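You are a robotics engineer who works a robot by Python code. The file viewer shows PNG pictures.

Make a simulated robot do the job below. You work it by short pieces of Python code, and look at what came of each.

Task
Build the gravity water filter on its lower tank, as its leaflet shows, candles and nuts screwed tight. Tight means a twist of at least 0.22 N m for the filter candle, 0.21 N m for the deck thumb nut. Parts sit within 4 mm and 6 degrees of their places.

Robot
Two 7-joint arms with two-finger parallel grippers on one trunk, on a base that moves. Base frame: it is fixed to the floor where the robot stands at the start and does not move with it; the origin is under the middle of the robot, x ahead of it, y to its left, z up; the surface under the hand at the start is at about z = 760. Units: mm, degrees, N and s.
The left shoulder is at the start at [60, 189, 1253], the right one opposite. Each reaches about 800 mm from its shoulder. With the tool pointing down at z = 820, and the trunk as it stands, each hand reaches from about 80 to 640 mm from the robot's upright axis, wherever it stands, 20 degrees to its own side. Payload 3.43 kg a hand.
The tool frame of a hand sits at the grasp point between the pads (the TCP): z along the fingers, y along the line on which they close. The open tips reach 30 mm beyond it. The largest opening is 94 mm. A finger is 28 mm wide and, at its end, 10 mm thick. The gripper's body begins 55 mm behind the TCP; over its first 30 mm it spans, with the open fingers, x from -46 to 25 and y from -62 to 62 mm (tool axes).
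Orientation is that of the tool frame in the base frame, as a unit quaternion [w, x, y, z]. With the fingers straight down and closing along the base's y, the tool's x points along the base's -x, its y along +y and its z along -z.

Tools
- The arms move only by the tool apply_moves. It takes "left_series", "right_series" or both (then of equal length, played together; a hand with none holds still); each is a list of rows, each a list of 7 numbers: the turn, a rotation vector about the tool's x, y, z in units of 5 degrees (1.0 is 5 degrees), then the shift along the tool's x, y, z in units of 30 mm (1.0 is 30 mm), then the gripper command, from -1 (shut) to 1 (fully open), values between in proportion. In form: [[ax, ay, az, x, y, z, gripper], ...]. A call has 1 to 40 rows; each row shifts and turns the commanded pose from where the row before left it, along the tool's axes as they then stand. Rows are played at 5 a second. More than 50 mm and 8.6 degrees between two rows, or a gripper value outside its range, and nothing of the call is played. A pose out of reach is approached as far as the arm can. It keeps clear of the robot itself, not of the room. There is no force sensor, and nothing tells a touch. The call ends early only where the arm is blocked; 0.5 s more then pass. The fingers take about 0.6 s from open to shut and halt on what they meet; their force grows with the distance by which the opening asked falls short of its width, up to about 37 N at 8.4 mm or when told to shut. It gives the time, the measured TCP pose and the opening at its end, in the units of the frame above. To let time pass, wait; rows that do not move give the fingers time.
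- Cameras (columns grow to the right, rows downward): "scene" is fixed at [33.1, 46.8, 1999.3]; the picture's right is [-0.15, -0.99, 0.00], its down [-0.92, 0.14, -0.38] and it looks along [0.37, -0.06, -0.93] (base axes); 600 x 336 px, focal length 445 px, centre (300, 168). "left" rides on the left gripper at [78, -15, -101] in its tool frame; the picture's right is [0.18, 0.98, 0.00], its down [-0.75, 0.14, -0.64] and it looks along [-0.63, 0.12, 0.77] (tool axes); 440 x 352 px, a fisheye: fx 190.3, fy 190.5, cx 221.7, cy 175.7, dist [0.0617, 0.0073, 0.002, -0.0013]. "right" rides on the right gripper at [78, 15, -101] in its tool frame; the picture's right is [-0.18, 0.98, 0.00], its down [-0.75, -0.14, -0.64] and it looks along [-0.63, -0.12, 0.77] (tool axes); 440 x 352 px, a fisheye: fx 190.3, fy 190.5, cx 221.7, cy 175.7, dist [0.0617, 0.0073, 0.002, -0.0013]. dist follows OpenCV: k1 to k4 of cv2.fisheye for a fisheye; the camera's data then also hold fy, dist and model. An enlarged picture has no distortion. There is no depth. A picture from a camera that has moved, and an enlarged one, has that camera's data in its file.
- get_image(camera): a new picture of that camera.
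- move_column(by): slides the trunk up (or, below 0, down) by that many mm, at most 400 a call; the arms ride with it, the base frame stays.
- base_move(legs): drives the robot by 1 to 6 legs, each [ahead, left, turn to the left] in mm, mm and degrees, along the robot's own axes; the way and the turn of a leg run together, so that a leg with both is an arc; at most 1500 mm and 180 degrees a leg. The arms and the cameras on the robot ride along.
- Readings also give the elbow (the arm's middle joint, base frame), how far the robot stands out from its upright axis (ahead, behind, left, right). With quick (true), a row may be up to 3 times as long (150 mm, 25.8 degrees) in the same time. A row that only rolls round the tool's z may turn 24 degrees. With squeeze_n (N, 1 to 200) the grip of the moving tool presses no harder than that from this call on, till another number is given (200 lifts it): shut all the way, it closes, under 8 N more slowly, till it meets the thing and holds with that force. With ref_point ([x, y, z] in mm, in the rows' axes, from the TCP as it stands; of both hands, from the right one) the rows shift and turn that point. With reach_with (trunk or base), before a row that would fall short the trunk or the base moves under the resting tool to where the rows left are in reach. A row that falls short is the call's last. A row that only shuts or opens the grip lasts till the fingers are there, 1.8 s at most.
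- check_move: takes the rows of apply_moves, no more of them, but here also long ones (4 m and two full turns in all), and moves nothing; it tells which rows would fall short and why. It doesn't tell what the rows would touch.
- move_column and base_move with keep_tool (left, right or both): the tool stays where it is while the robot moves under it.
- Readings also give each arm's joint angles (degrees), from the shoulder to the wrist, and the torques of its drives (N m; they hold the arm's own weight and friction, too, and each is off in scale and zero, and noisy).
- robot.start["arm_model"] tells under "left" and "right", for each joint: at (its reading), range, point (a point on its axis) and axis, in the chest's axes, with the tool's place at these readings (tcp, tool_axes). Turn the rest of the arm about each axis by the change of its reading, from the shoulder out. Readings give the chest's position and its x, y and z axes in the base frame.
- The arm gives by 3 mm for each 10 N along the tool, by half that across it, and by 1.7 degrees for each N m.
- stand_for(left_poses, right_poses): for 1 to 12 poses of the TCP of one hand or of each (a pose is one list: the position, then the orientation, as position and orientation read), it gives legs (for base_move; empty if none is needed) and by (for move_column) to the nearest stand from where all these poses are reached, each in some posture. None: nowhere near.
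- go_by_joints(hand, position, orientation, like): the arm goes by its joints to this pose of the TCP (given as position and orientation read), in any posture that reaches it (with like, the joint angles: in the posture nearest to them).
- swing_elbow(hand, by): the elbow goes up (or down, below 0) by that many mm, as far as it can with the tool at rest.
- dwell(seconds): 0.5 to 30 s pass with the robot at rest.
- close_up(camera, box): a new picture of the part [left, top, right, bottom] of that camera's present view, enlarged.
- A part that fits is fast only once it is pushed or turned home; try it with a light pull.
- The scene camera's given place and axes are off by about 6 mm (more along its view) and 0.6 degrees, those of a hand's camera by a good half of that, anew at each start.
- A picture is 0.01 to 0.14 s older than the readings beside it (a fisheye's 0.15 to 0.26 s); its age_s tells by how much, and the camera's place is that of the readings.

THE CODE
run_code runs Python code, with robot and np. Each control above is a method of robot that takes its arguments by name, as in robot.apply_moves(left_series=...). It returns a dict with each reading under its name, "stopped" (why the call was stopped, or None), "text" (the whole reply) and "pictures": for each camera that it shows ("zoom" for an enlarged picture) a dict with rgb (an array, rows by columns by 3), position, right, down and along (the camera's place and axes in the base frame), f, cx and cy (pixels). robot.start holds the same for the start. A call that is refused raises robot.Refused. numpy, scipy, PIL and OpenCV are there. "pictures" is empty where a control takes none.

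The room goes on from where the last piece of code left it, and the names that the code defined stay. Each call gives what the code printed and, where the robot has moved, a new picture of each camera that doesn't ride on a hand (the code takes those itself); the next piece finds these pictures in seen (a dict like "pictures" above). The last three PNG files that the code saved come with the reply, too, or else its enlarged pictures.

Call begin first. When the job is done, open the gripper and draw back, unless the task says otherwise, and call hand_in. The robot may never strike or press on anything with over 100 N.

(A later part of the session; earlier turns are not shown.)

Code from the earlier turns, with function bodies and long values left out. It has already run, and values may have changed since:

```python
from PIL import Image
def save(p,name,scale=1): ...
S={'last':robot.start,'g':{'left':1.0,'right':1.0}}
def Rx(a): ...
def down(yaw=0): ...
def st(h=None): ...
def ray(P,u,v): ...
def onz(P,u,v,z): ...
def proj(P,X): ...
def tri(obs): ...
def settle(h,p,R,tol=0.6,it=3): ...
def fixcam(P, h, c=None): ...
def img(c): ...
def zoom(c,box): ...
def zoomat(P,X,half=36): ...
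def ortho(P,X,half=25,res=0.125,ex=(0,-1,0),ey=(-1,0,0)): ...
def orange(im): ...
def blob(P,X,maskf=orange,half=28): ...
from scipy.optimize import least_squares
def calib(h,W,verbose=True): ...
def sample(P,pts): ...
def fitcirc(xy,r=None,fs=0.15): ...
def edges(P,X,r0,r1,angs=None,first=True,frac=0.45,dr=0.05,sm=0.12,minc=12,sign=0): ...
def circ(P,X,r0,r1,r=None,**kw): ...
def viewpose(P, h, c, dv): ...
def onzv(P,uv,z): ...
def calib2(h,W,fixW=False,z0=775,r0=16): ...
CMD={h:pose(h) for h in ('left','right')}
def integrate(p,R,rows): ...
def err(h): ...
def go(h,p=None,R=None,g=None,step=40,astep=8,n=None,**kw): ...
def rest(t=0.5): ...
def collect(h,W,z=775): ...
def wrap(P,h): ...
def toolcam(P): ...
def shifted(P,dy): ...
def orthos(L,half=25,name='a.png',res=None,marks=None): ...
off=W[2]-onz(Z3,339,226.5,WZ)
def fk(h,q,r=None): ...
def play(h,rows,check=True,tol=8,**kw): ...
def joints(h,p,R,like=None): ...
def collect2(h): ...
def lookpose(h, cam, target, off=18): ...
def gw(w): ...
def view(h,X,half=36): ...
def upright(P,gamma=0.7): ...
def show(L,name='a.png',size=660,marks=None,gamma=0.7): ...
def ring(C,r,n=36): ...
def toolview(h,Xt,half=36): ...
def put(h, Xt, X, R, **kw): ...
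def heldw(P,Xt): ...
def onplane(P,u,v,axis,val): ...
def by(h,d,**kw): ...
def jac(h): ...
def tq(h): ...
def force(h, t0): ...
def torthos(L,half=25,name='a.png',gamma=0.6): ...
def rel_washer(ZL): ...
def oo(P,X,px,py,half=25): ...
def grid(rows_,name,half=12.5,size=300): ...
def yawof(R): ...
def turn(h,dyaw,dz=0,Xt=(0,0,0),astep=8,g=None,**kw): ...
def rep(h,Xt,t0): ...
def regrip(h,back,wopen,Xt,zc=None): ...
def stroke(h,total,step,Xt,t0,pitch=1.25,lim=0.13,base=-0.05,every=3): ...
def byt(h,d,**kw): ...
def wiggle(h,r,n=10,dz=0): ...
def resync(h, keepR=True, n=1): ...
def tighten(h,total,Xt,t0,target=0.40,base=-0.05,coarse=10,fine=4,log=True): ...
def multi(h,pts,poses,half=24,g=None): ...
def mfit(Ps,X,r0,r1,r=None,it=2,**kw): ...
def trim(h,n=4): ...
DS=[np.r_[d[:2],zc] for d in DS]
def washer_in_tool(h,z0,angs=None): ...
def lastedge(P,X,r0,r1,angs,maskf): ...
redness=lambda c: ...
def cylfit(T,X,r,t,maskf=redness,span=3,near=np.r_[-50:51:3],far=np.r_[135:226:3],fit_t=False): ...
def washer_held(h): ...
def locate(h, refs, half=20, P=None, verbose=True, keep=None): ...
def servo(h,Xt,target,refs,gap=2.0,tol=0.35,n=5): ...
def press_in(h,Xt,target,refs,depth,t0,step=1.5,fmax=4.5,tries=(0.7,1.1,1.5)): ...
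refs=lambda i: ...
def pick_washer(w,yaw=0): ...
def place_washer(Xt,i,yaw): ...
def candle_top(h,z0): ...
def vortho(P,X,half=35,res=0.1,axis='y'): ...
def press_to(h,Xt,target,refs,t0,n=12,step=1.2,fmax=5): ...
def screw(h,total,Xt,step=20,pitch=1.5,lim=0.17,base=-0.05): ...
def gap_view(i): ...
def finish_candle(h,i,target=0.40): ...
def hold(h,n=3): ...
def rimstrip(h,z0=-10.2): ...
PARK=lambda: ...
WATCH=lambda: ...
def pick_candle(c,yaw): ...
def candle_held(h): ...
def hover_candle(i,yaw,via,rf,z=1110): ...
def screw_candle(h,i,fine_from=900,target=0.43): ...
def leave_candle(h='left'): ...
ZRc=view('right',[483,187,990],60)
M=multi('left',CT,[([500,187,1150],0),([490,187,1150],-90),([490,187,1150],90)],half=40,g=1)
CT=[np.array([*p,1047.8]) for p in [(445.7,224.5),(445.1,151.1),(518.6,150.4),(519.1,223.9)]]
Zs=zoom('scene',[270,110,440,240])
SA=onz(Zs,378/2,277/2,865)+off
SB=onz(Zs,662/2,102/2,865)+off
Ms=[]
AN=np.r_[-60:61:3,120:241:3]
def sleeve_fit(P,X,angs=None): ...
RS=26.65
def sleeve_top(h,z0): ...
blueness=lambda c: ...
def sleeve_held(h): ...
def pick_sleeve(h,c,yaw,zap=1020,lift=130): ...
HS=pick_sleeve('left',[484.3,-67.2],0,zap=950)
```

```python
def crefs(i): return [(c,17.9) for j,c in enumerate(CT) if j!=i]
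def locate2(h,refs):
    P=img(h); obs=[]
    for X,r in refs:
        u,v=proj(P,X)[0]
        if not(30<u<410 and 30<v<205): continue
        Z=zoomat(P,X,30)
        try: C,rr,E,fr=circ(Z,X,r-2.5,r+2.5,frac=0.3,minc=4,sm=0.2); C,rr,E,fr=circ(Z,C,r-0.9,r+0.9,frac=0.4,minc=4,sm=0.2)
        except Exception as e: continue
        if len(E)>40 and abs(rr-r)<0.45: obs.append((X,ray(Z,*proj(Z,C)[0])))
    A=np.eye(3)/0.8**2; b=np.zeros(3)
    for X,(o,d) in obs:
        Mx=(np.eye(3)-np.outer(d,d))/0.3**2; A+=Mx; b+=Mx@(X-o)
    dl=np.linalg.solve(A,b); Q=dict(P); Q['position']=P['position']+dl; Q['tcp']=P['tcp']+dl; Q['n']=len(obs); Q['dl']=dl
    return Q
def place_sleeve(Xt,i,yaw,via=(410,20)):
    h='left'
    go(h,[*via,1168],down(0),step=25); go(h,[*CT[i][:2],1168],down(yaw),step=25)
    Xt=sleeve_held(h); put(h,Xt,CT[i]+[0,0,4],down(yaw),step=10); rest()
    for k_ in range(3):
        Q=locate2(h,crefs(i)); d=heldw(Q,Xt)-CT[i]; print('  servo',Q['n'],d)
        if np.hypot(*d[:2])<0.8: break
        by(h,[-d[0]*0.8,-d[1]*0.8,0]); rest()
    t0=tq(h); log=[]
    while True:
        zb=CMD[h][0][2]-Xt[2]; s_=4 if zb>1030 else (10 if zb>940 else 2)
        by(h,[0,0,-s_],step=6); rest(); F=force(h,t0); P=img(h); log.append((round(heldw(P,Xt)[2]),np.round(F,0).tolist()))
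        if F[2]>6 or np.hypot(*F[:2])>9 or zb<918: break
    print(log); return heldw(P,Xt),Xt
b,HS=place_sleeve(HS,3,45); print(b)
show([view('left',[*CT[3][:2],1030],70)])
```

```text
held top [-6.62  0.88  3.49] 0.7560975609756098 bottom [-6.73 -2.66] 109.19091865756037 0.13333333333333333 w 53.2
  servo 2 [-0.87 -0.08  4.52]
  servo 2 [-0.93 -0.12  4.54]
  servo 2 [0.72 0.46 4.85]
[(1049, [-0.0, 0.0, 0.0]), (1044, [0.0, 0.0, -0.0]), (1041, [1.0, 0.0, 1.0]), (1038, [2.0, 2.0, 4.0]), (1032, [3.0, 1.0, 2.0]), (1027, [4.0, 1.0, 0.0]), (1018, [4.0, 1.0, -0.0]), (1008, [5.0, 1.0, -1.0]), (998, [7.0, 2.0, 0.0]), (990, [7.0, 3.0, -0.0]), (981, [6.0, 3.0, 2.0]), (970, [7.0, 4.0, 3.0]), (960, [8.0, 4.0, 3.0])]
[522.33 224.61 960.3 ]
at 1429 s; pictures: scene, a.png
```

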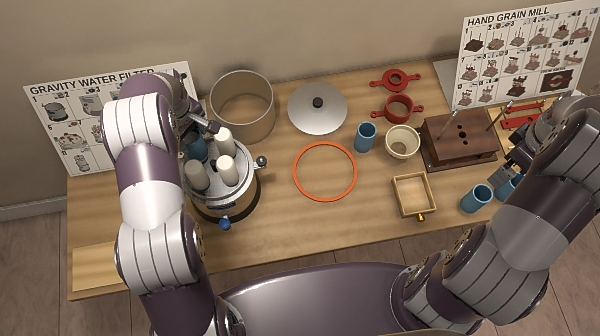

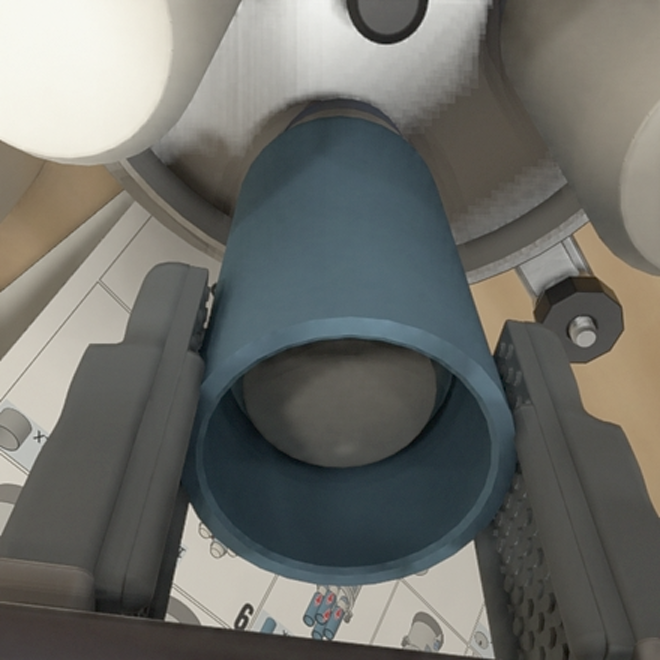

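```python
HS=np.array([0.1,0,103.1]); print(CMD['left'][0],err('left'))
go('left',[*CT[3][:2],CMD['left'][0][2]],step=3); rest(); print(err('left'),tq('left'))
def slide_down(h,Xt,t0=None):
    t0=tq(h) if t0 is None else t0; log=[]
    while True:
        zb=CMD[h][0][2]-Xt[2]; s_=4 if zb>1030 else (10 if zb>940 else 2)
        by(h,[0,0,-s_],step=6); rest(); F=force(h,t0); P=img(h); log.append((round(heldw(P,Xt)[2]),np.round(F,0).tolist()))
        if F[2]>6 or np.hypot(*F[:2])>9 or zb<918: break
    print(log); return heldw(P,Xt)
b=slide_down('left',HS); print(b)
show([view('left',[*CT[3][:2],1030],70)])
```

```text
[ 513.33  220.82 1066.99] [ 1.77  1.58  2.61 -0.34 -0.39  0.18]
[-0.9   0.6  -0.29 -0.34  0.23  0.18] [  0.74 -19.1   -7.41  -4.46  -0.3   -0.5    0.  ]
[(954, [-0.0, 2.0, 2.0]), (944, [-0.0, 2.0, 2.0]), (934, [1.0, 2.0, 1.0]), (932, [0.0, 2.0, 2.0]), (930, [1.0, 2.0, 1.0]), (927, [1.0, 2.0, 2.0]), (926, [1.0, 2.0, 1.0]), (925, [-1.0, 3.0, 6.0])]
[518.27 224.88 924.92]
at 1439 s; pictures: scene, a.png
```

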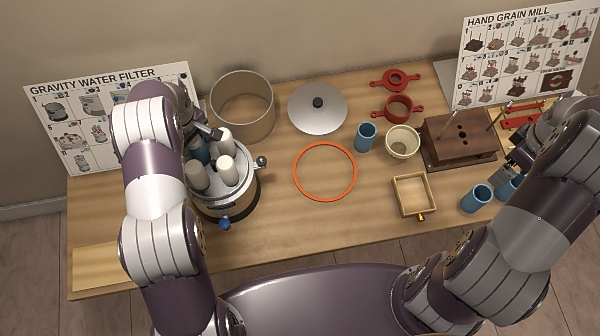

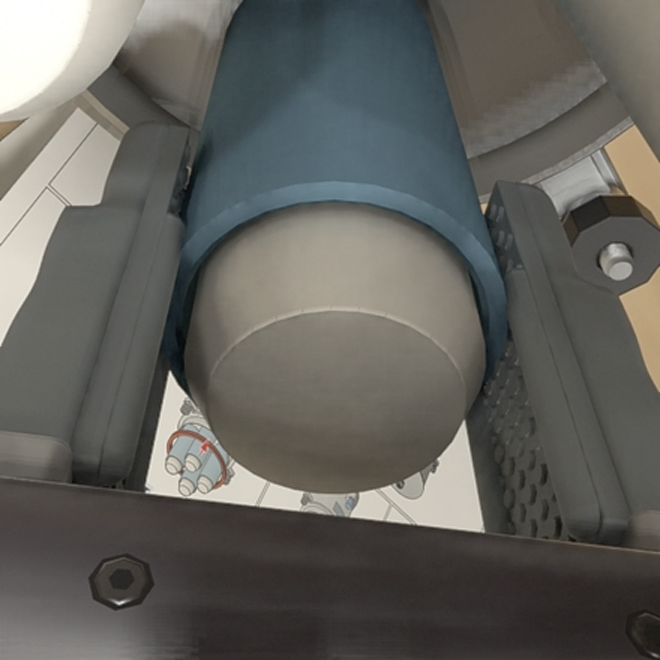

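```python
def leave_sleeve():
    h='left'; by(h,[0,0,1.5]); go(h,g=gw(63)); rest(); go(h,[*CMD[h][0][:2],1120],step=20); go(h,[400,250,1140],down(0)); rest(); print('free',err(h))
leave_sleeve()
def set_down(h,xy,zg,w,zc=None):
    go(h,[*xy,CMD[h][0][2] if zc is None else zc],down(0),step=25); go(h,[*xy,zg+3],step=15); rest(); t0=tq(h)
    for i in range(6):
        by(h,[0,0,-1.2]); rest(); F=force(h,t0)
        if F[2]>3: break
    print('set',i,F,err(h)); go(h,g=gw(w)); rest(); by(h,[0,0,80],step=20); by(h,[0,0,120])
go('right',[480,-300,1080],down(0))
Xt=pick_sleeve('right',SB,0,zap=1000,lift=135)
show(S['dbg'],marks=[ring(Xt,RS),ring(Xt-[0,0,105.7],RS)])
```

```text
free [-0.    0.6  -1.1  -0.    0.23  0.23]
hover [ 2.25 -3.79 53.18] 26.967086476434062 1.0
around [ 0.84  1.48 -4.38] 27.317581588185153 1.0
held top [ 0.93  0.18 -2.9 ] 1.0 bottom [ 0.2  -0.36] 102.80197117273728 1.0 w 53.2
at 1457 s; pictures: scene, a.png
```

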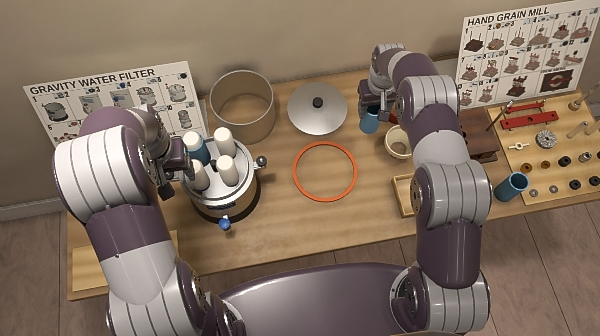

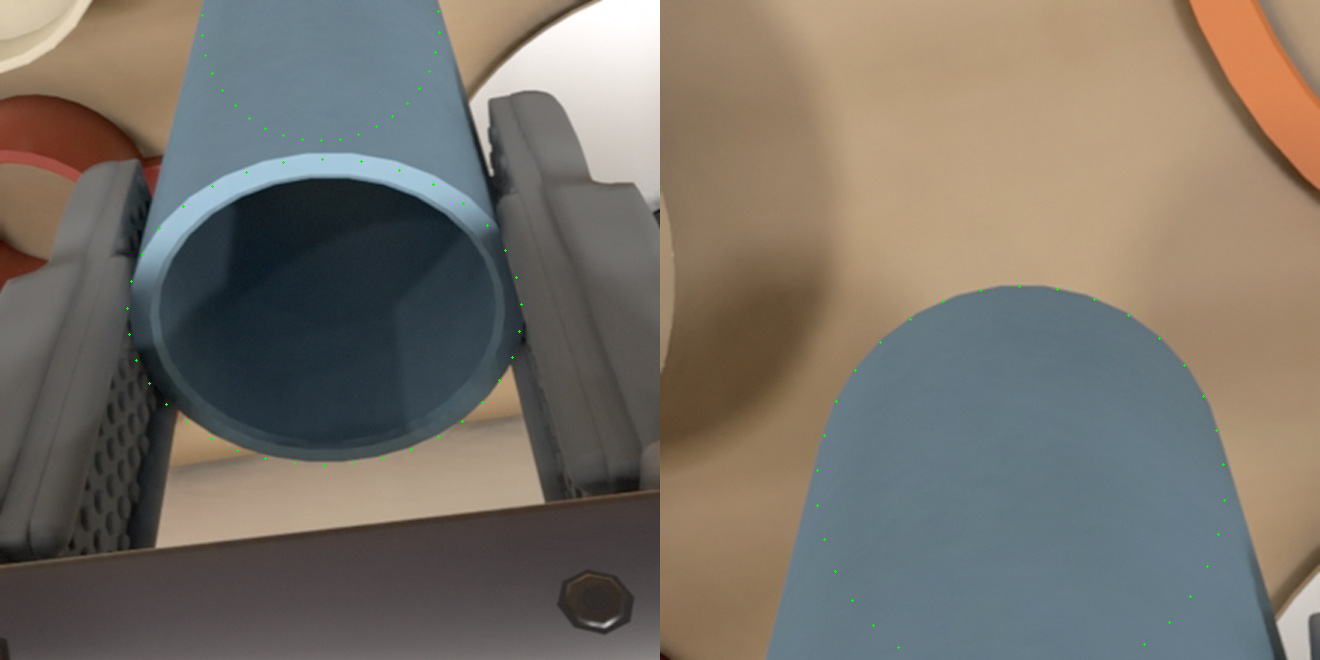

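```python
go('right',[450,-150,1000],step=25)
set_down('right',[345,5],S['zg'],70)
Zs=zoom('scene',[430,150,560,235]); save(Zs,'a.png',2)
```

```text
set 4 [-0.81 -0.46  4.71] [-0.9   2.2   1.22 -0.    0.11  0.11]
at 1472 s; pictures: scene, a.png
```

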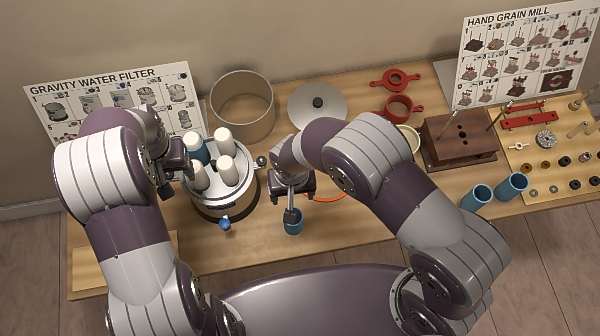

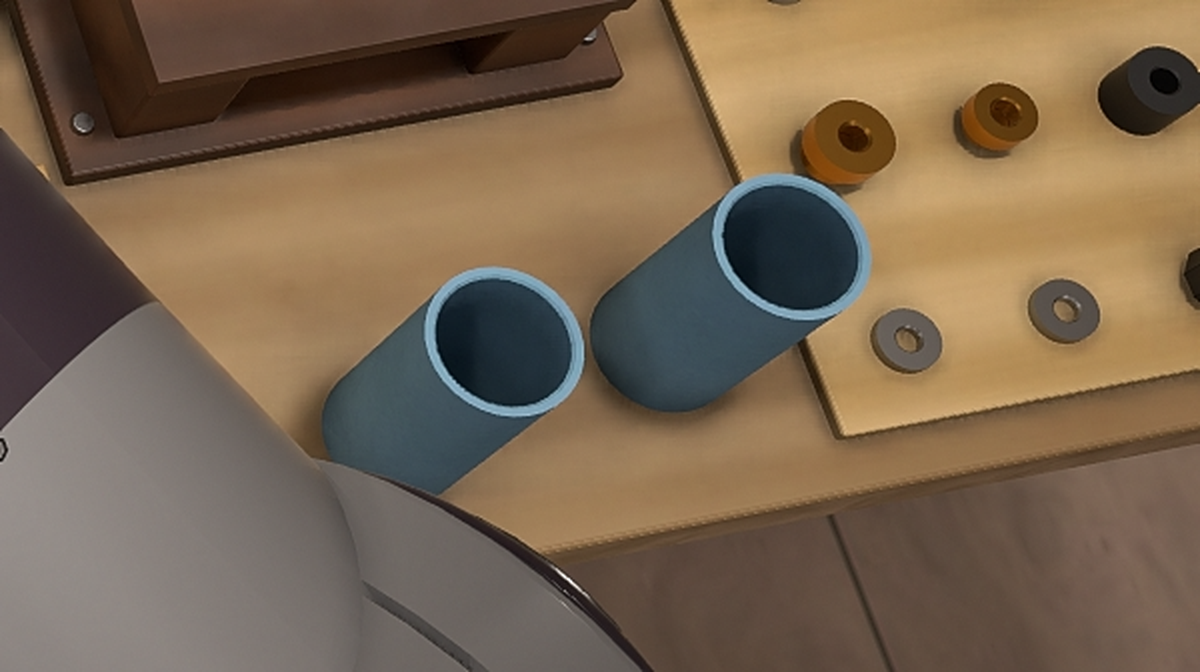

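```python
SC=onz(Zs,504/2,342/2,865)+off; SD=onz(Zs,792/2,247/2,865)+off; print(SC,SD)
go('right',[330,-300,1080],down(0))
Xt=pick_sleeve('right',SC,0,zap=1020,lift=135)
show(S['dbg'],marks=[ring(Xt,RS),ring(Xt-[0,0,105.7],RS)])
set_down('right',[335,-95],S['zg'],70)
```

```text
[ 332.42 -506.57  865.  ] [ 350.96 -614.88  865.  ]
hover [ 2.82 -5.57 52.71] 27.050237382586385 0.975609756097561
around [ 1.27  0.73 -4.91] 27.470166471296952 0.9146341463414634
held top [ 1.06  0.11 -2.01] 0.9634146341463414 bottom [0.05 0.44] 103.69234573693733 1.0 w 52.6
set 3 [ 0.54 -0.22  3.87] [-0.5   1.6  -0.31 -0.11  0.23  0.34]
at 1501 s; pictures: scene, a.png
```

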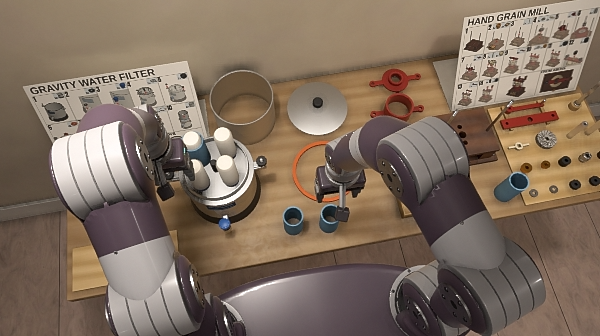

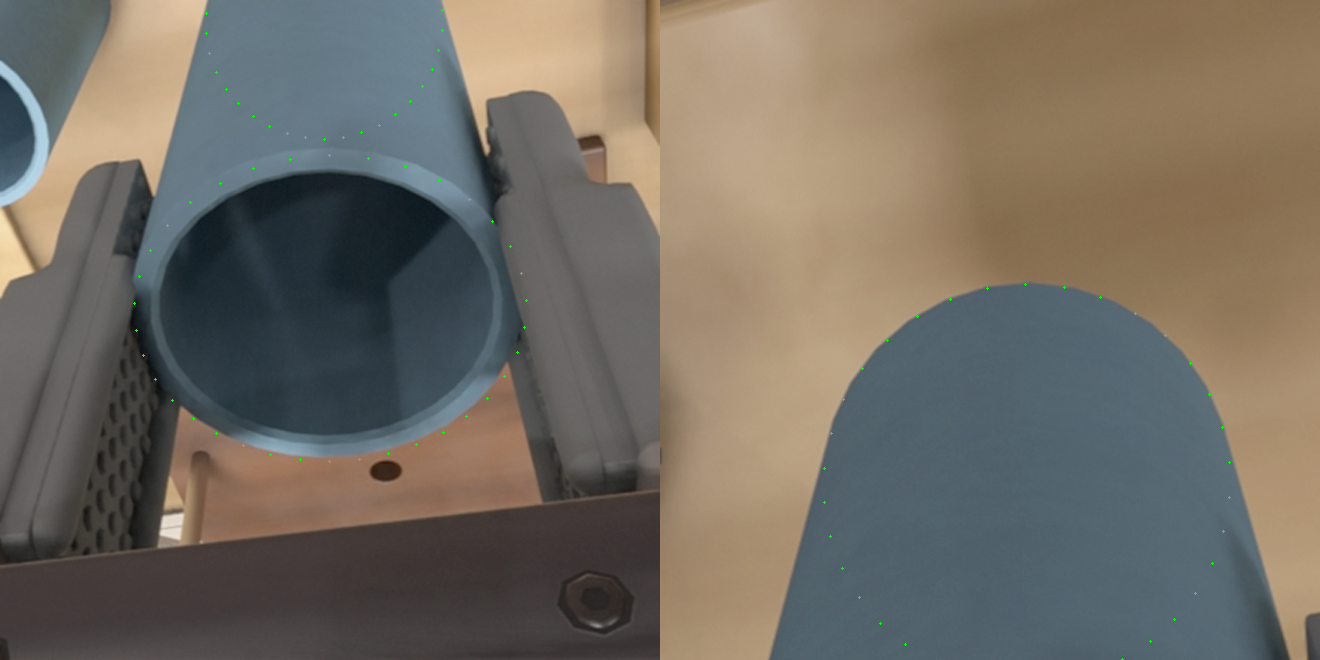

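```python
go('right',[330,-400,1060],down(0))
Xt=pick_sleeve('right',SD+[0,-6,0],0,zap=1020,lift=135)
set_down('right',[335,-185],S['zg'],70)
go('right',[230,-540,1170],down(0))
```

```text
hover [-4.52  0.06 62.83] 25.364267293618976 0.7317073170731707
Traceback (most recent call last):
  File "code114", line 3, in <module>
    Xt=pick_sleeve('right',SD+[0,-6,0],0,zap=1020,lift=135)
  File "code108", line 20, in pick_sleeve
    C,r,fr,T=sleeve_top(h,55); print('hover',C,r,fr); S['dbg']=(T,); assert fr>0.5 and np.hypot(*C[:2])<7 and abs(r-RS)<0.8
                                                                            ^^^^^^^^^^^^^^^^^^^^^^^^^^^^^^^^^^^^^^^^^^^^^^^
AssertionError
at 1507 s; pictures: scene, 3599_zoom.png
```

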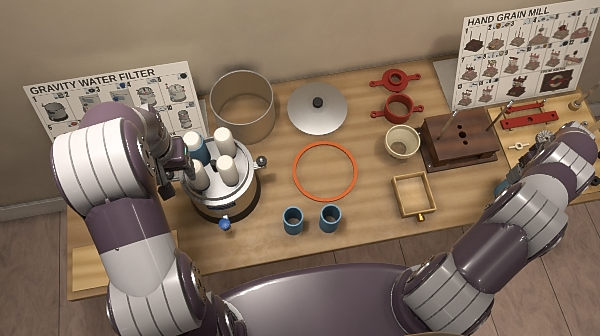

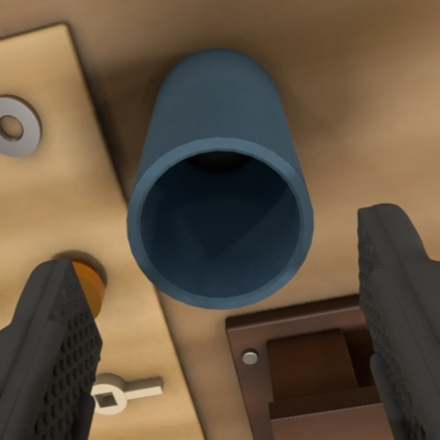

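```python
def sleeve_top(h,z0,rfix=True):
    T=toolcam(toolview(h,[0,0,z0],64)); X=np.array([0,0,z0],float)
    angs=np.r_[125:236:3] if z0<20 else np.r_[100:261:3]
    for span in (8,2.5):
        uv=lastedge(T,X,RS-span,RS+span,angs,blueness); x,e=fitcirc(onzv(T,uv,z0)[:,:2],RS); X=np.r_[x[:2],z0]
    fr=(np.abs(e)<0.4).mean()
    if z0<20:
        # the near rim's inner edge gives the scale, and so the height
        E=edges(T,X,21,25.5,angs=np.r_[-45:46:3],first=False,sign=1,sm=0.2,minc=2); un=proj(T,E)
        f=lambda x:np.r_[np.hypot(*(onzv(T,uv,x[2])[:,:2]-x[:2]).T)-RS,np.hypot(*(onzv(T,un,x[2]+RIN[1])[:,:2]-x[:2]).T)-RIN[0]]
        s=least_squares(f,X,loss='cauchy',f_scale=0.15); X=s.x; fr=(np.abs(s.fun)<0.4).mean()
    return X,RS,fr,T
RIN=(22.95,1.0)
print(sleeve_top('right',55)[:3])
Xt=pick_sleeve('right',SD+[0,-6,0],0,zap=920,lift=135)
show(S['dbg'],marks=[ring(Xt,RS),ring(Xt-[0,0,105.7],RS)])
set_down('right',[335,-185],S['zg'],70)
go('right',[230,-540,1170],down(0))
```

```text
(array([ 1.1 ,  0.75, 55.  ]), 26.65, np.float64(0.9814814814814815))
hover [ 1.64  0.48 55.  ] 26.65 0.9814814814814815
around [ 1.16  0.74 -5.04] 26.65 0.8823529411764706
held top [ 0.29  0.18 -2.17] 0.9705882352941176 bottom [0.22 0.68] 103.52776464592637 1.0 w 52.3
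set 4 [0.01 0.1  5.01] [-1.    0.8   0.46 -0.11 -0.11  0.23]
at 1535 s; pictures: scene, a.png
```

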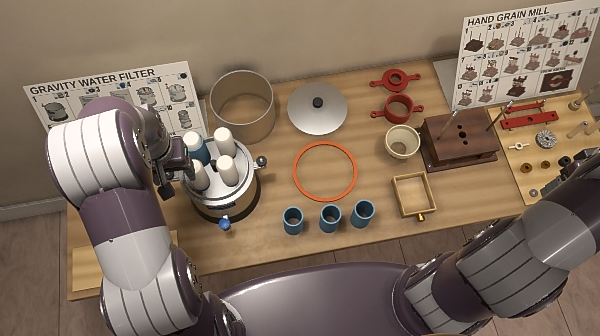

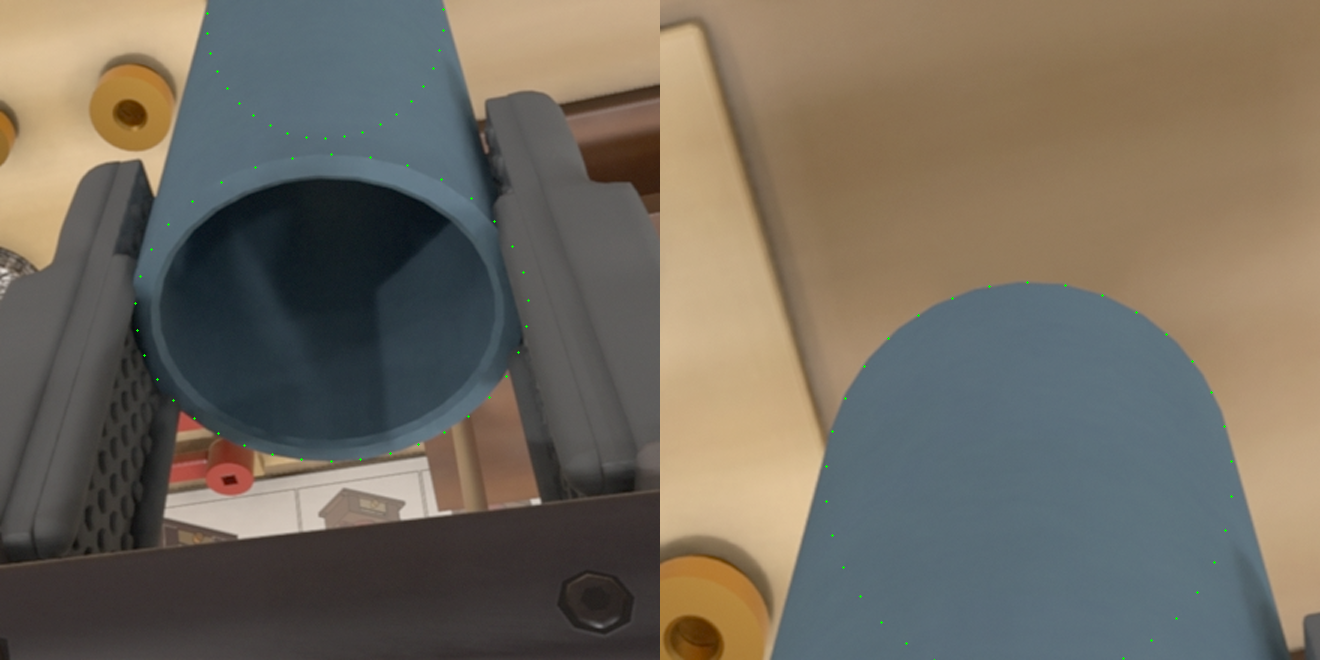

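```python
def place_sleeve(Xt,i,yaw,via=(400,40)):
    h='left'; assert np.hypot(*Xt[:2])<2.5 and abs(Xt[2]-103.5)<2
    go(h,[*via,1168],down(0),step=25); go(h,[*CT[i][:2],1168],down(yaw),step=25)
    put(h,Xt,CT[i]+[0,0,4],down(yaw),step=10); rest()
    for k_ in range(3):
        Q=locate2(h,crefs(i)); d=heldw(Q,Xt)-CT[i]; print('  servo',Q['n'],d)
        if np.hypot(*d[:2])<1.0: break
        by(h,[-d[0]*0.8,-d[1]*0.8,0]); rest()
    return slide_down(h,Xt)
go('left',[370,60,1120])
HS=pick_sleeve('left',[345,6],0,lift=135)
b=place_sleeve(HS,2,-45); print(b)
Zv=view('left',[*CT[2][:2],1030],70); show([Zv])
assert b[2]<927.5
leave_sleeve()
```

```text
hover [ 0.97  0.37 55.  ] 26.65 1.0
around [ 0.03  2.26 -1.09] 26.65 0.9558823529411765
held top [-0.4   0.   -2.81] 1.0 bottom [-0.76 -0.56] 102.89243295532785 1.0 w 53.3
  servo 2 [-1.49 -1.16  4.65]
  servo 2 [0.41 0.22 4.19]
[(1048, [0.0, 0.0, -0.0]), (1044, [1.0, -0.0, -1.0]), (1040, [1.0, -0.0, -1.0]), (1037, [1.0, -0.0, -1.0]), (1033, [2.0, 0.0, -2.0]), (1028, [0.0, -0.0, -1.0]), (1018, [2.0, -0.0, -2.0]), (1009, [2.0, -0.0, -2.0]), (998, [2.0, -1.0, -3.0]), (988, [3.0, -0.0, -3.0]), (978, [2.0, -0.0, -3.0]), (968, [4.0, 0.0, -4.0]), (958, [3.0, -0.0, -4.0]), (949, [3.0, -1.0, -5.0]), (938, [4.0, -1.0, -5.0]), (937, [4.0, -1.0, -6.0]), (934, [4.0, -1.0, -6.0]), (933, [2.0, -3.0, -4.0]), (931, [4.0, -1.0, -6.0]), (929, [4.0, -1.0, -6.0]), (926, [4.0, -1.0, -5.0]), (925, [4.0, -1.0, -4.0]), (925, [1.0, -1.0, 2.0]), (925, [0.0, -0.0, 8.0])]
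[519.31 150.71 924.55]
free [-0.3  -1.3   0.6   0.   -0.11  0.23]
at 1585 s; pictures: scene, a.png
```

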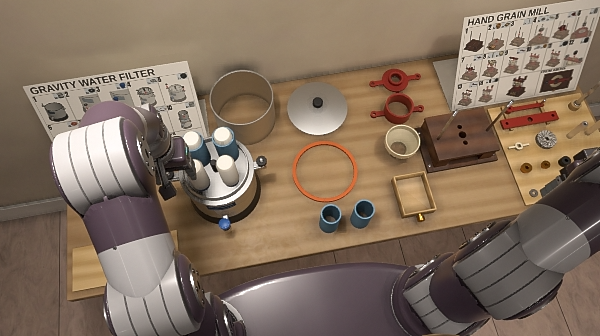

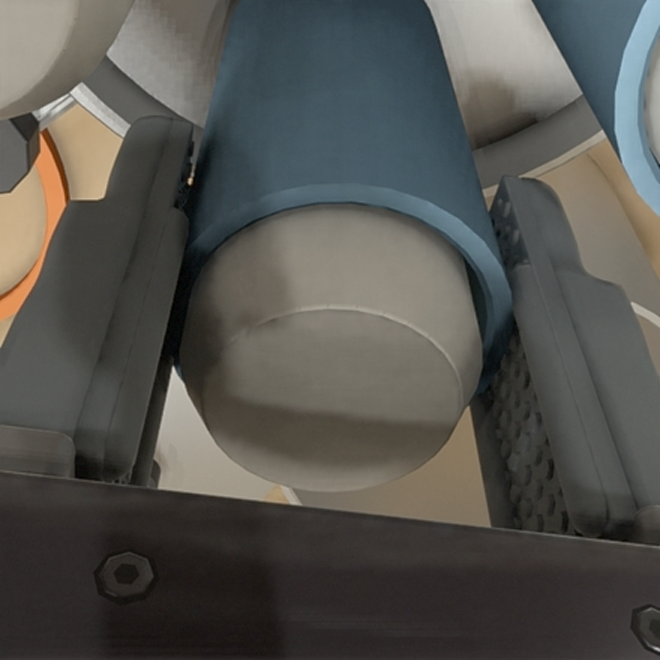

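```python
def slide_down(h,Xt):
    t0=tq(h); log=[]
    while True:
        zb=CMD[h][0][2]-Xt[2]; s_=4 if zb>1030 else (10 if zb>940 else 2)
        by(h,[0,0,-s_],step=6); rest(); F=force(h,t0); P=img(h); log.append((round(heldw(P,Xt)[2]),np.round(F,0).tolist()))
        if F[2]>6 or np.hypot(*F[:2])>9 or zb<919: break
        if s_==10 and F[2]<1: t0=tq(h)
    print(log); return heldw(P,Xt)
go('left',[370,60,1120])
HS=pick_sleeve('left',[335,-94],0,lift=135)
b=place_sleeve(HS,0,135); print(b)
Zv=view('left',[*CT[0][:2],1030],70); show([Zv])
assert b[2]<927.5
leave_sleeve()
```

```text
hover [ 2.1   1.78 55.  ] 26.65 1.0
around [-1.43 -0.36 -0.29] 26.65 1.0
held top [-0.34 -0.02 -2.28] 0.8823529411764706 bottom [ 0.41 -0.64] 103.4166352288466 1.0 w 52.3
  servo 2 [1.53 1.16 4.98]
  servo 2 [-0.6  -0.56  5.  ]
[(1048, [-1.0, -1.0, 1.0]), (1044, [0.0, 0.0, -1.0]), (1041, [0.0, -0.0, -0.0]), (1036, [0.0, -1.0, -0.0]), (1032, [1.0, 0.0, -1.0]), (1028, [1.0, -0.0, -1.0]), (1020, [1.0, 0.0, -1.0]), (1009, [1.0, 0.0, -1.0]), (999, [1.0, 1.0, 0.0]), (989, [2.0, 0.0, -2.0]), (979, [1.0, 0.0, 0.0]), (968, [-1.0, 2.0, 1.0]), (959, [1.0, -2.0, -1.0]), (950, [-2.0, -1.0, -1.0]), (938, [1.0, 0.0, -1.0]), (937, [0.0, 0.0, -0.0]), (935, [2.0, 1.0, -0.0]), (933, [1.0, 1.0, 0.0]), (931, [1.0, 1.0, -1.0]), (929, [1.0, 1.0, -1.0]), (926, [-0.0, -0.0, -1.0]), (924, [2.0, 1.0, -1.0]), (924, [2.0, 1.0, 3.0]), (924, [0.0, 2.0, 10.0])]
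[444.6  223.01 923.96]
free [ 1.3  -0.3   1.6  -0.11 -0.   -0.11]
at 1642 s; pictures: scene, a.png
```

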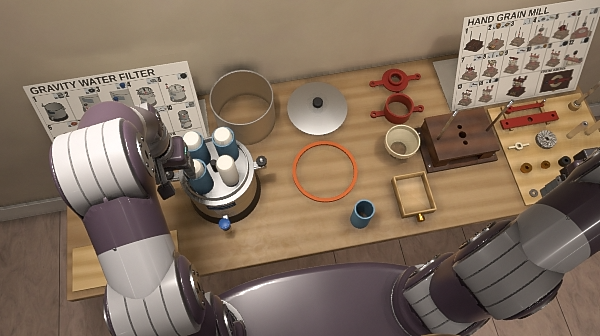

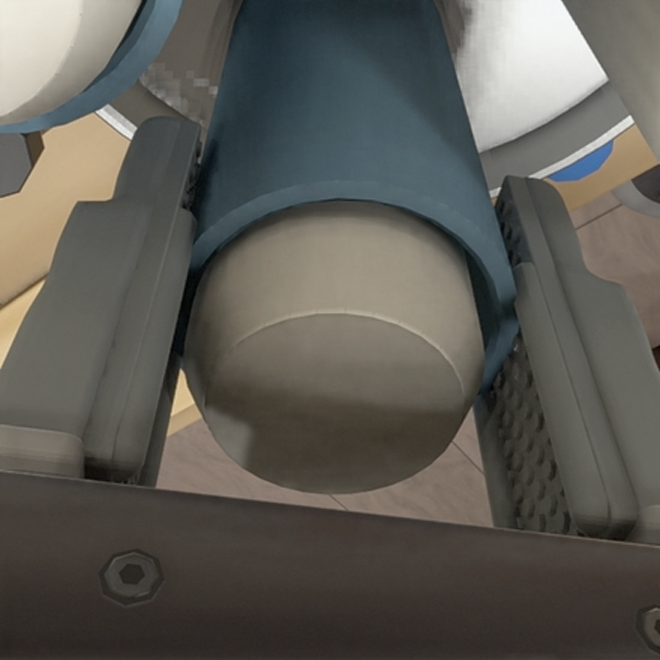

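```python
go('left',[370,60,1120])
HS=pick_sleeve('left',[334.5,-184],0,lift=135)
b=place_sleeve(HS,1,-135); print(b)
assert b[2]<927.5
leave_sleeve()
go('left',[500,187,1160],g=1); rest(); Za=view('left',[483,187,980],100)
go('left',[470,-20,1120]); go('left',[510,-60,980]); rest(); RG=np.array([494,-109,765.]); Zr=view('left',RG,100)
show([Za,Zr])
```

```text
hover [ 0.9   1.84 55.  ] 26.65 0.8888888888888888
around [ 0.57 -2.32  0.55] 26.65 1.0
held top [ 0.03 -0.11 -1.99] 0.9117647058823529 bottom [0.27 0.46] 103.70595408040421 1.0 w 52.1
  servo 2 [ 1.63 -0.26  5.67]
  servo 2 [0.52 0.14 6.21]
[(1051, [0.0, -0.0, -0.0]), (1046, [0.0, -0.0, -0.0]), (1041, [0.0, -0.0, -1.0]), (1038, [1.0, -0.0, -1.0]), (1034, [-0.0, -0.0, 0.0]), (1030, [1.0, -0.0, -1.0]), (1019, [1.0, -0.0, -2.0]), (1010, [0.0, 0.0, -0.0]), (1000, [0.0, -0.0, -0.0]), (989, [1.0, -0.0, -2.0]), (980, [-0.0, -0.0, 0.0]), (970, [0.0, 0.0, 0.0]), (960, [-1.0, 0.0, 0.0]), (950, [1.0, -0.0, -2.0]), (940, [-0.0, 0.0, 0.0]), (938, [1.0, -0.0, -1.0]), (936, [1.0, -0.0, -1.0]), (934, [1.0, -0.0, -1.0]), (932, [1.0, -0.0, -1.0]), (930, [1.0, -0.0, -2.0]), (929, [1.0, -0.0, -2.0]), (927, [1.0, -0.0, -1.0]), (925, [1.0, -0.0, -1.0]), (924, [0.0, 1.0, 3.0]), (924, [-1.0, 1.0, 8.0])]
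[445.02 150.92 923.78]
free [ 1.6  -0.5   2.1  -0.11  0.11 -0.11]
at 1704 s; pictures: scene, a.png
```

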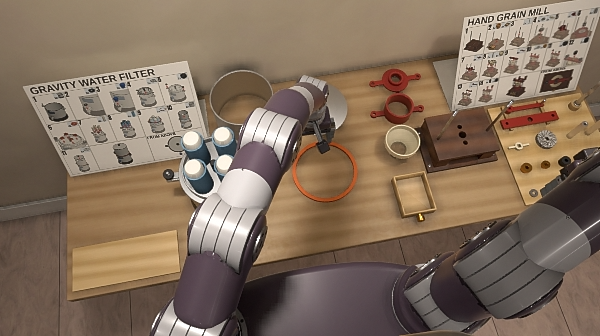

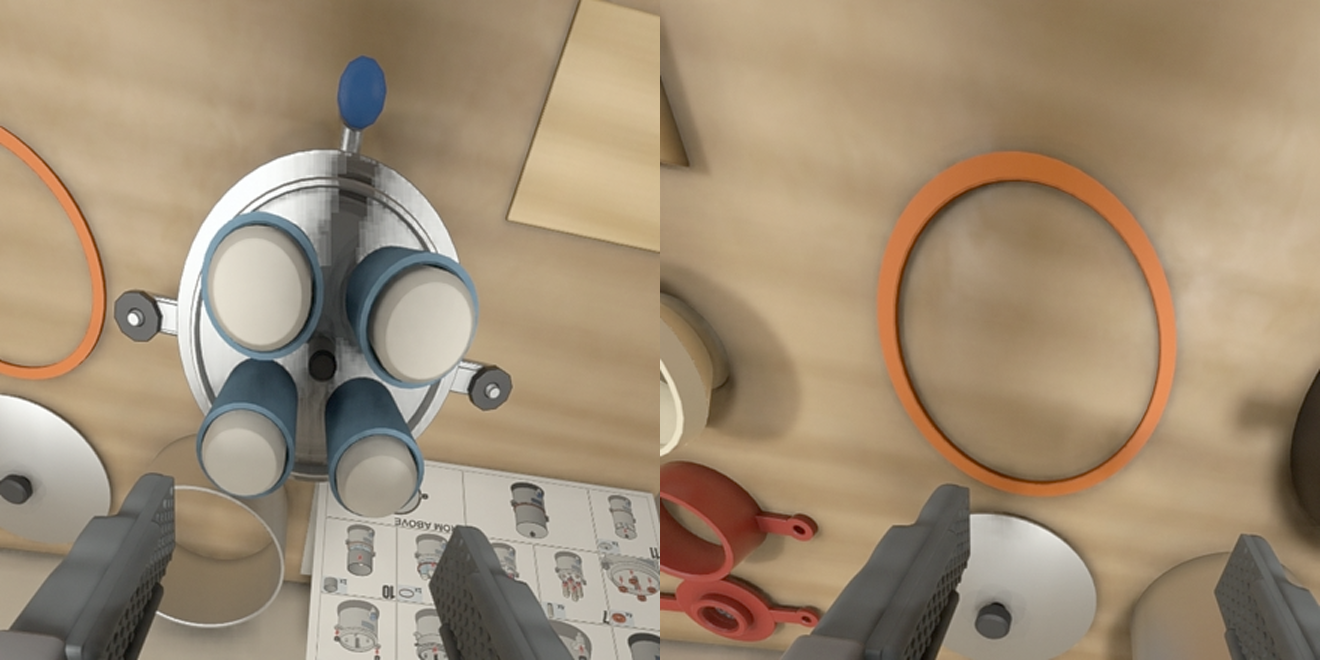

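```python
def bigcircle(h,P,C,r,az,span=5,half=22,**kw):
    out=[]
    for a in az:
        X=np.array(C,float)+r*np.array([np.cos(np.radians(a)),np.sin(np.radians(a)),0]); u,v=proj(P,X)[0]
        if 22<u<418 and 22<v<205: out.append((a,zoomat(P,X,half),X))
    return out
P=img('left'); RG=np.array([494,-109,766.])
C,r,E,fr=circ(Zr,RG,90,104,first=False,sm=0.4); print(C,r,fr)
C2,r2,E,fr=circ(Zr,C,81,92,first=False,sm=0.4); print(C2,r2,fr)
L=bigcircle('left',P,C,92,[180,90,270,45])
orthos([(Z,X) for a,Z,X in L],half=12.5,name='a.png'); print([(a,X) for a,Z,X in L],P['position'])
Cd=np.array([482.5,187.3,945.])
print(circ(Za,Cd,80,92,first=False,sm=0.4,angs=np.r_[150:210:2,70:110:2,250:290:2])[:2])
go('left',[460,60,1120]); go('left',[470,187,1120]); rest(); P=img('left'); L2=bigcircle('left',P,Cd,86,[180,90,270]); print(P['position'])
orthos([(Z,X) for a,Z,X in L2],half=12.5,name='b.png')
```

```text
[ 492.56 -108.02  766.  ] 92.3229791748631 0.37777777777777777
[ 497.44 -109.62  766.  ] 87.11235770927856 0.8111111111111111
[(90, array([492.56, -16.02, 766.  ])), (270, array([ 492.56, -200.02,  766.  ])), (45, array([557.61, -42.97, 766.  ]))] [ 432.02  -75.58 1083.88]
(array([481.57, 187.89, 945.  ]), np.float64(82.39637968499497))
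[ 389.35  171.5  1222.7 ]
at 1707 s; pictures: scene, a.png, b.png
```

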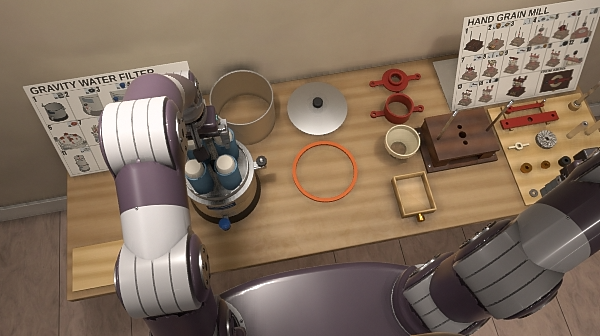

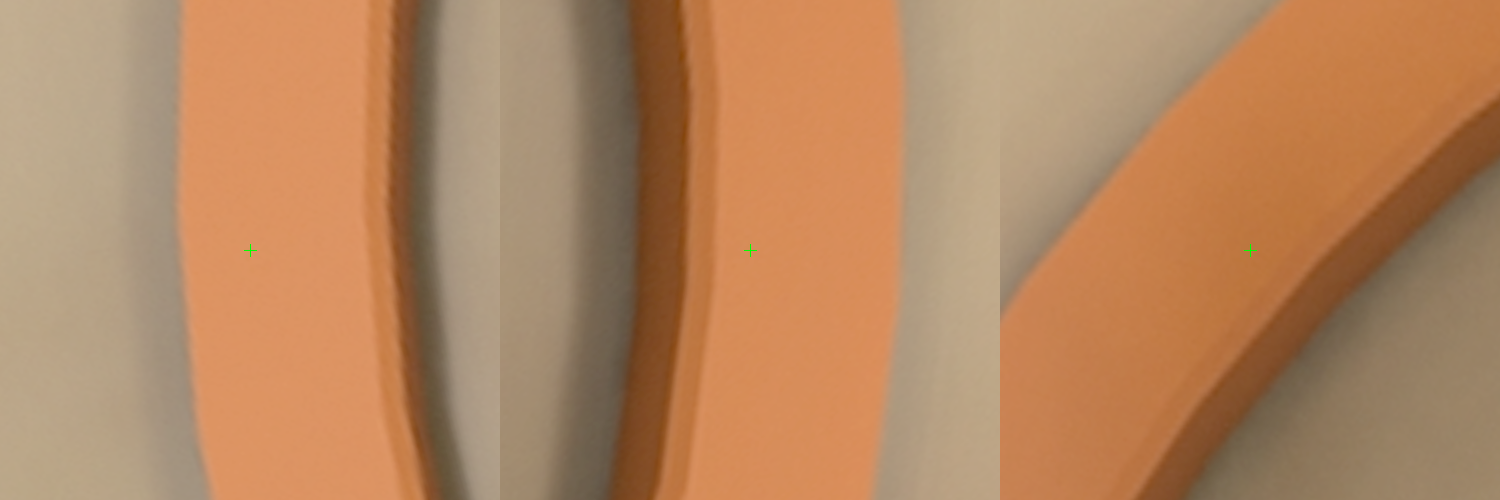

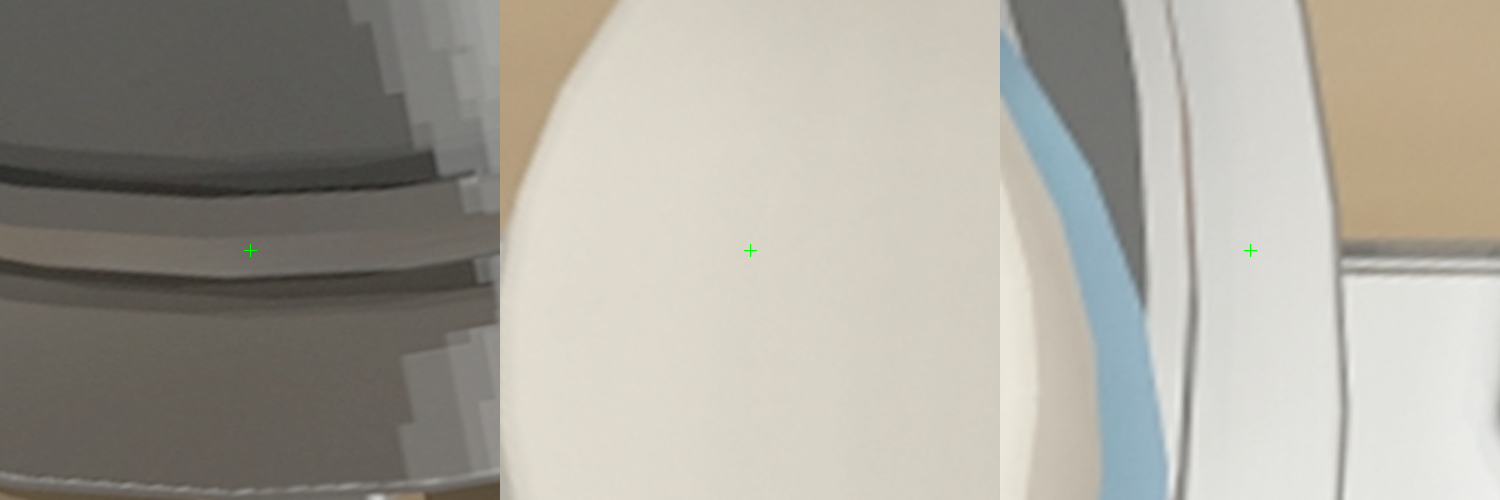

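```python
go('left',[330,330,1150]); go('right',[300,-450,1170],down(30)); WATCH()
Cd=np.array([482.7,187.2,935.])
Za_=view('right',Cd+[-88,0,0],18); Zb_=view('right',Cd+[88,0,0],18)
Image.fromarray(np.hstack([vortho(Za_,Cd+[-88,0,0],25,0.0625),vortho(Zb_,Cd+[88,0,0],25,0.0625)])).save('a.png'); print(Za_['position'])
```

```text
[ 484.93 -167.51 1059.59]
at 1716 s; pictures: scene, a.png
```

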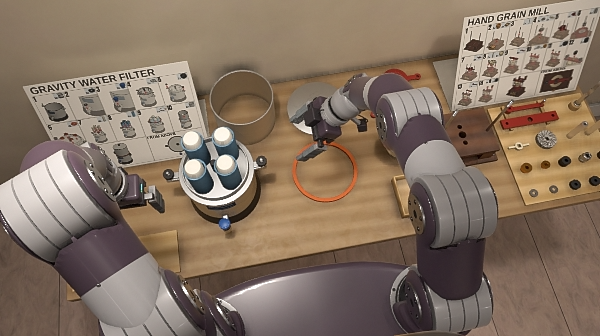

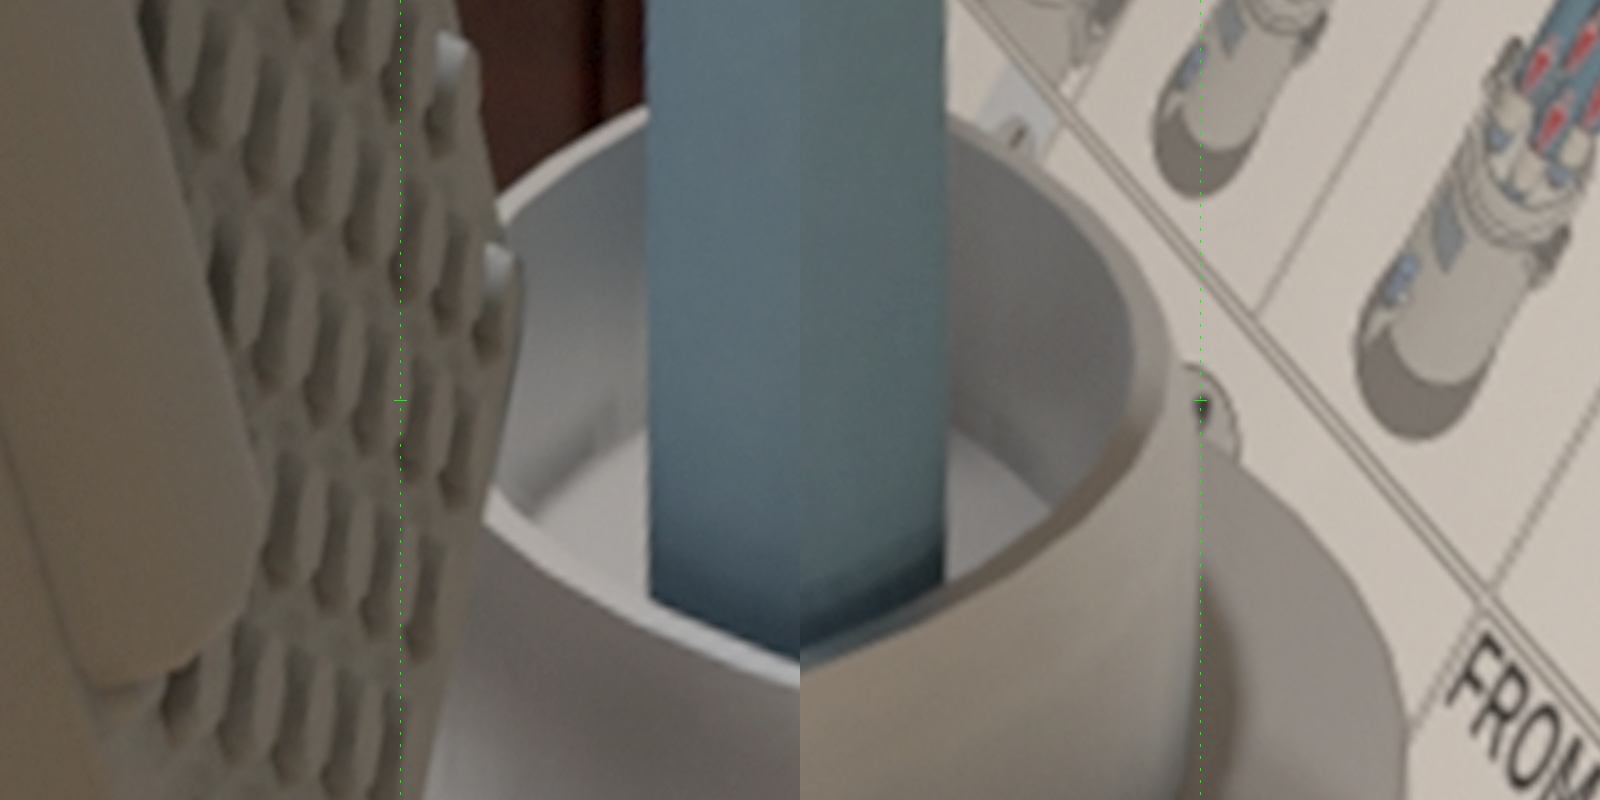

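```python
PARK()
go('left',[400,0,1120],g=gw(34)); go('left',[410,-110,960],down(90)); rest()
Zr=view('left',[495,-110,767],110)
uv=lastedge(Zr,[495,-110,767.3],91,104,np.r_[0:360:4],redness); x,e=fitcirc(onzv(Zr,uv,767.3)[:,:2],fs=0.3); print(x,(np.abs(e)<0.6).mean())
go('left',[x[0]-92,x[1],830],step=25); rest(); T=toolcam(toolview('left',[0,0,62],36))
show([Zr],'b.png',marks=[ring([*x[:2],767.3],x[2],72)]); torthos([(T,[0,0,62.7])],half=30)
```

```text
[ 496.8  -111.37   97.72] 0.6777777777777778
at 1728 s; pictures: scene, b.png, a.png
```

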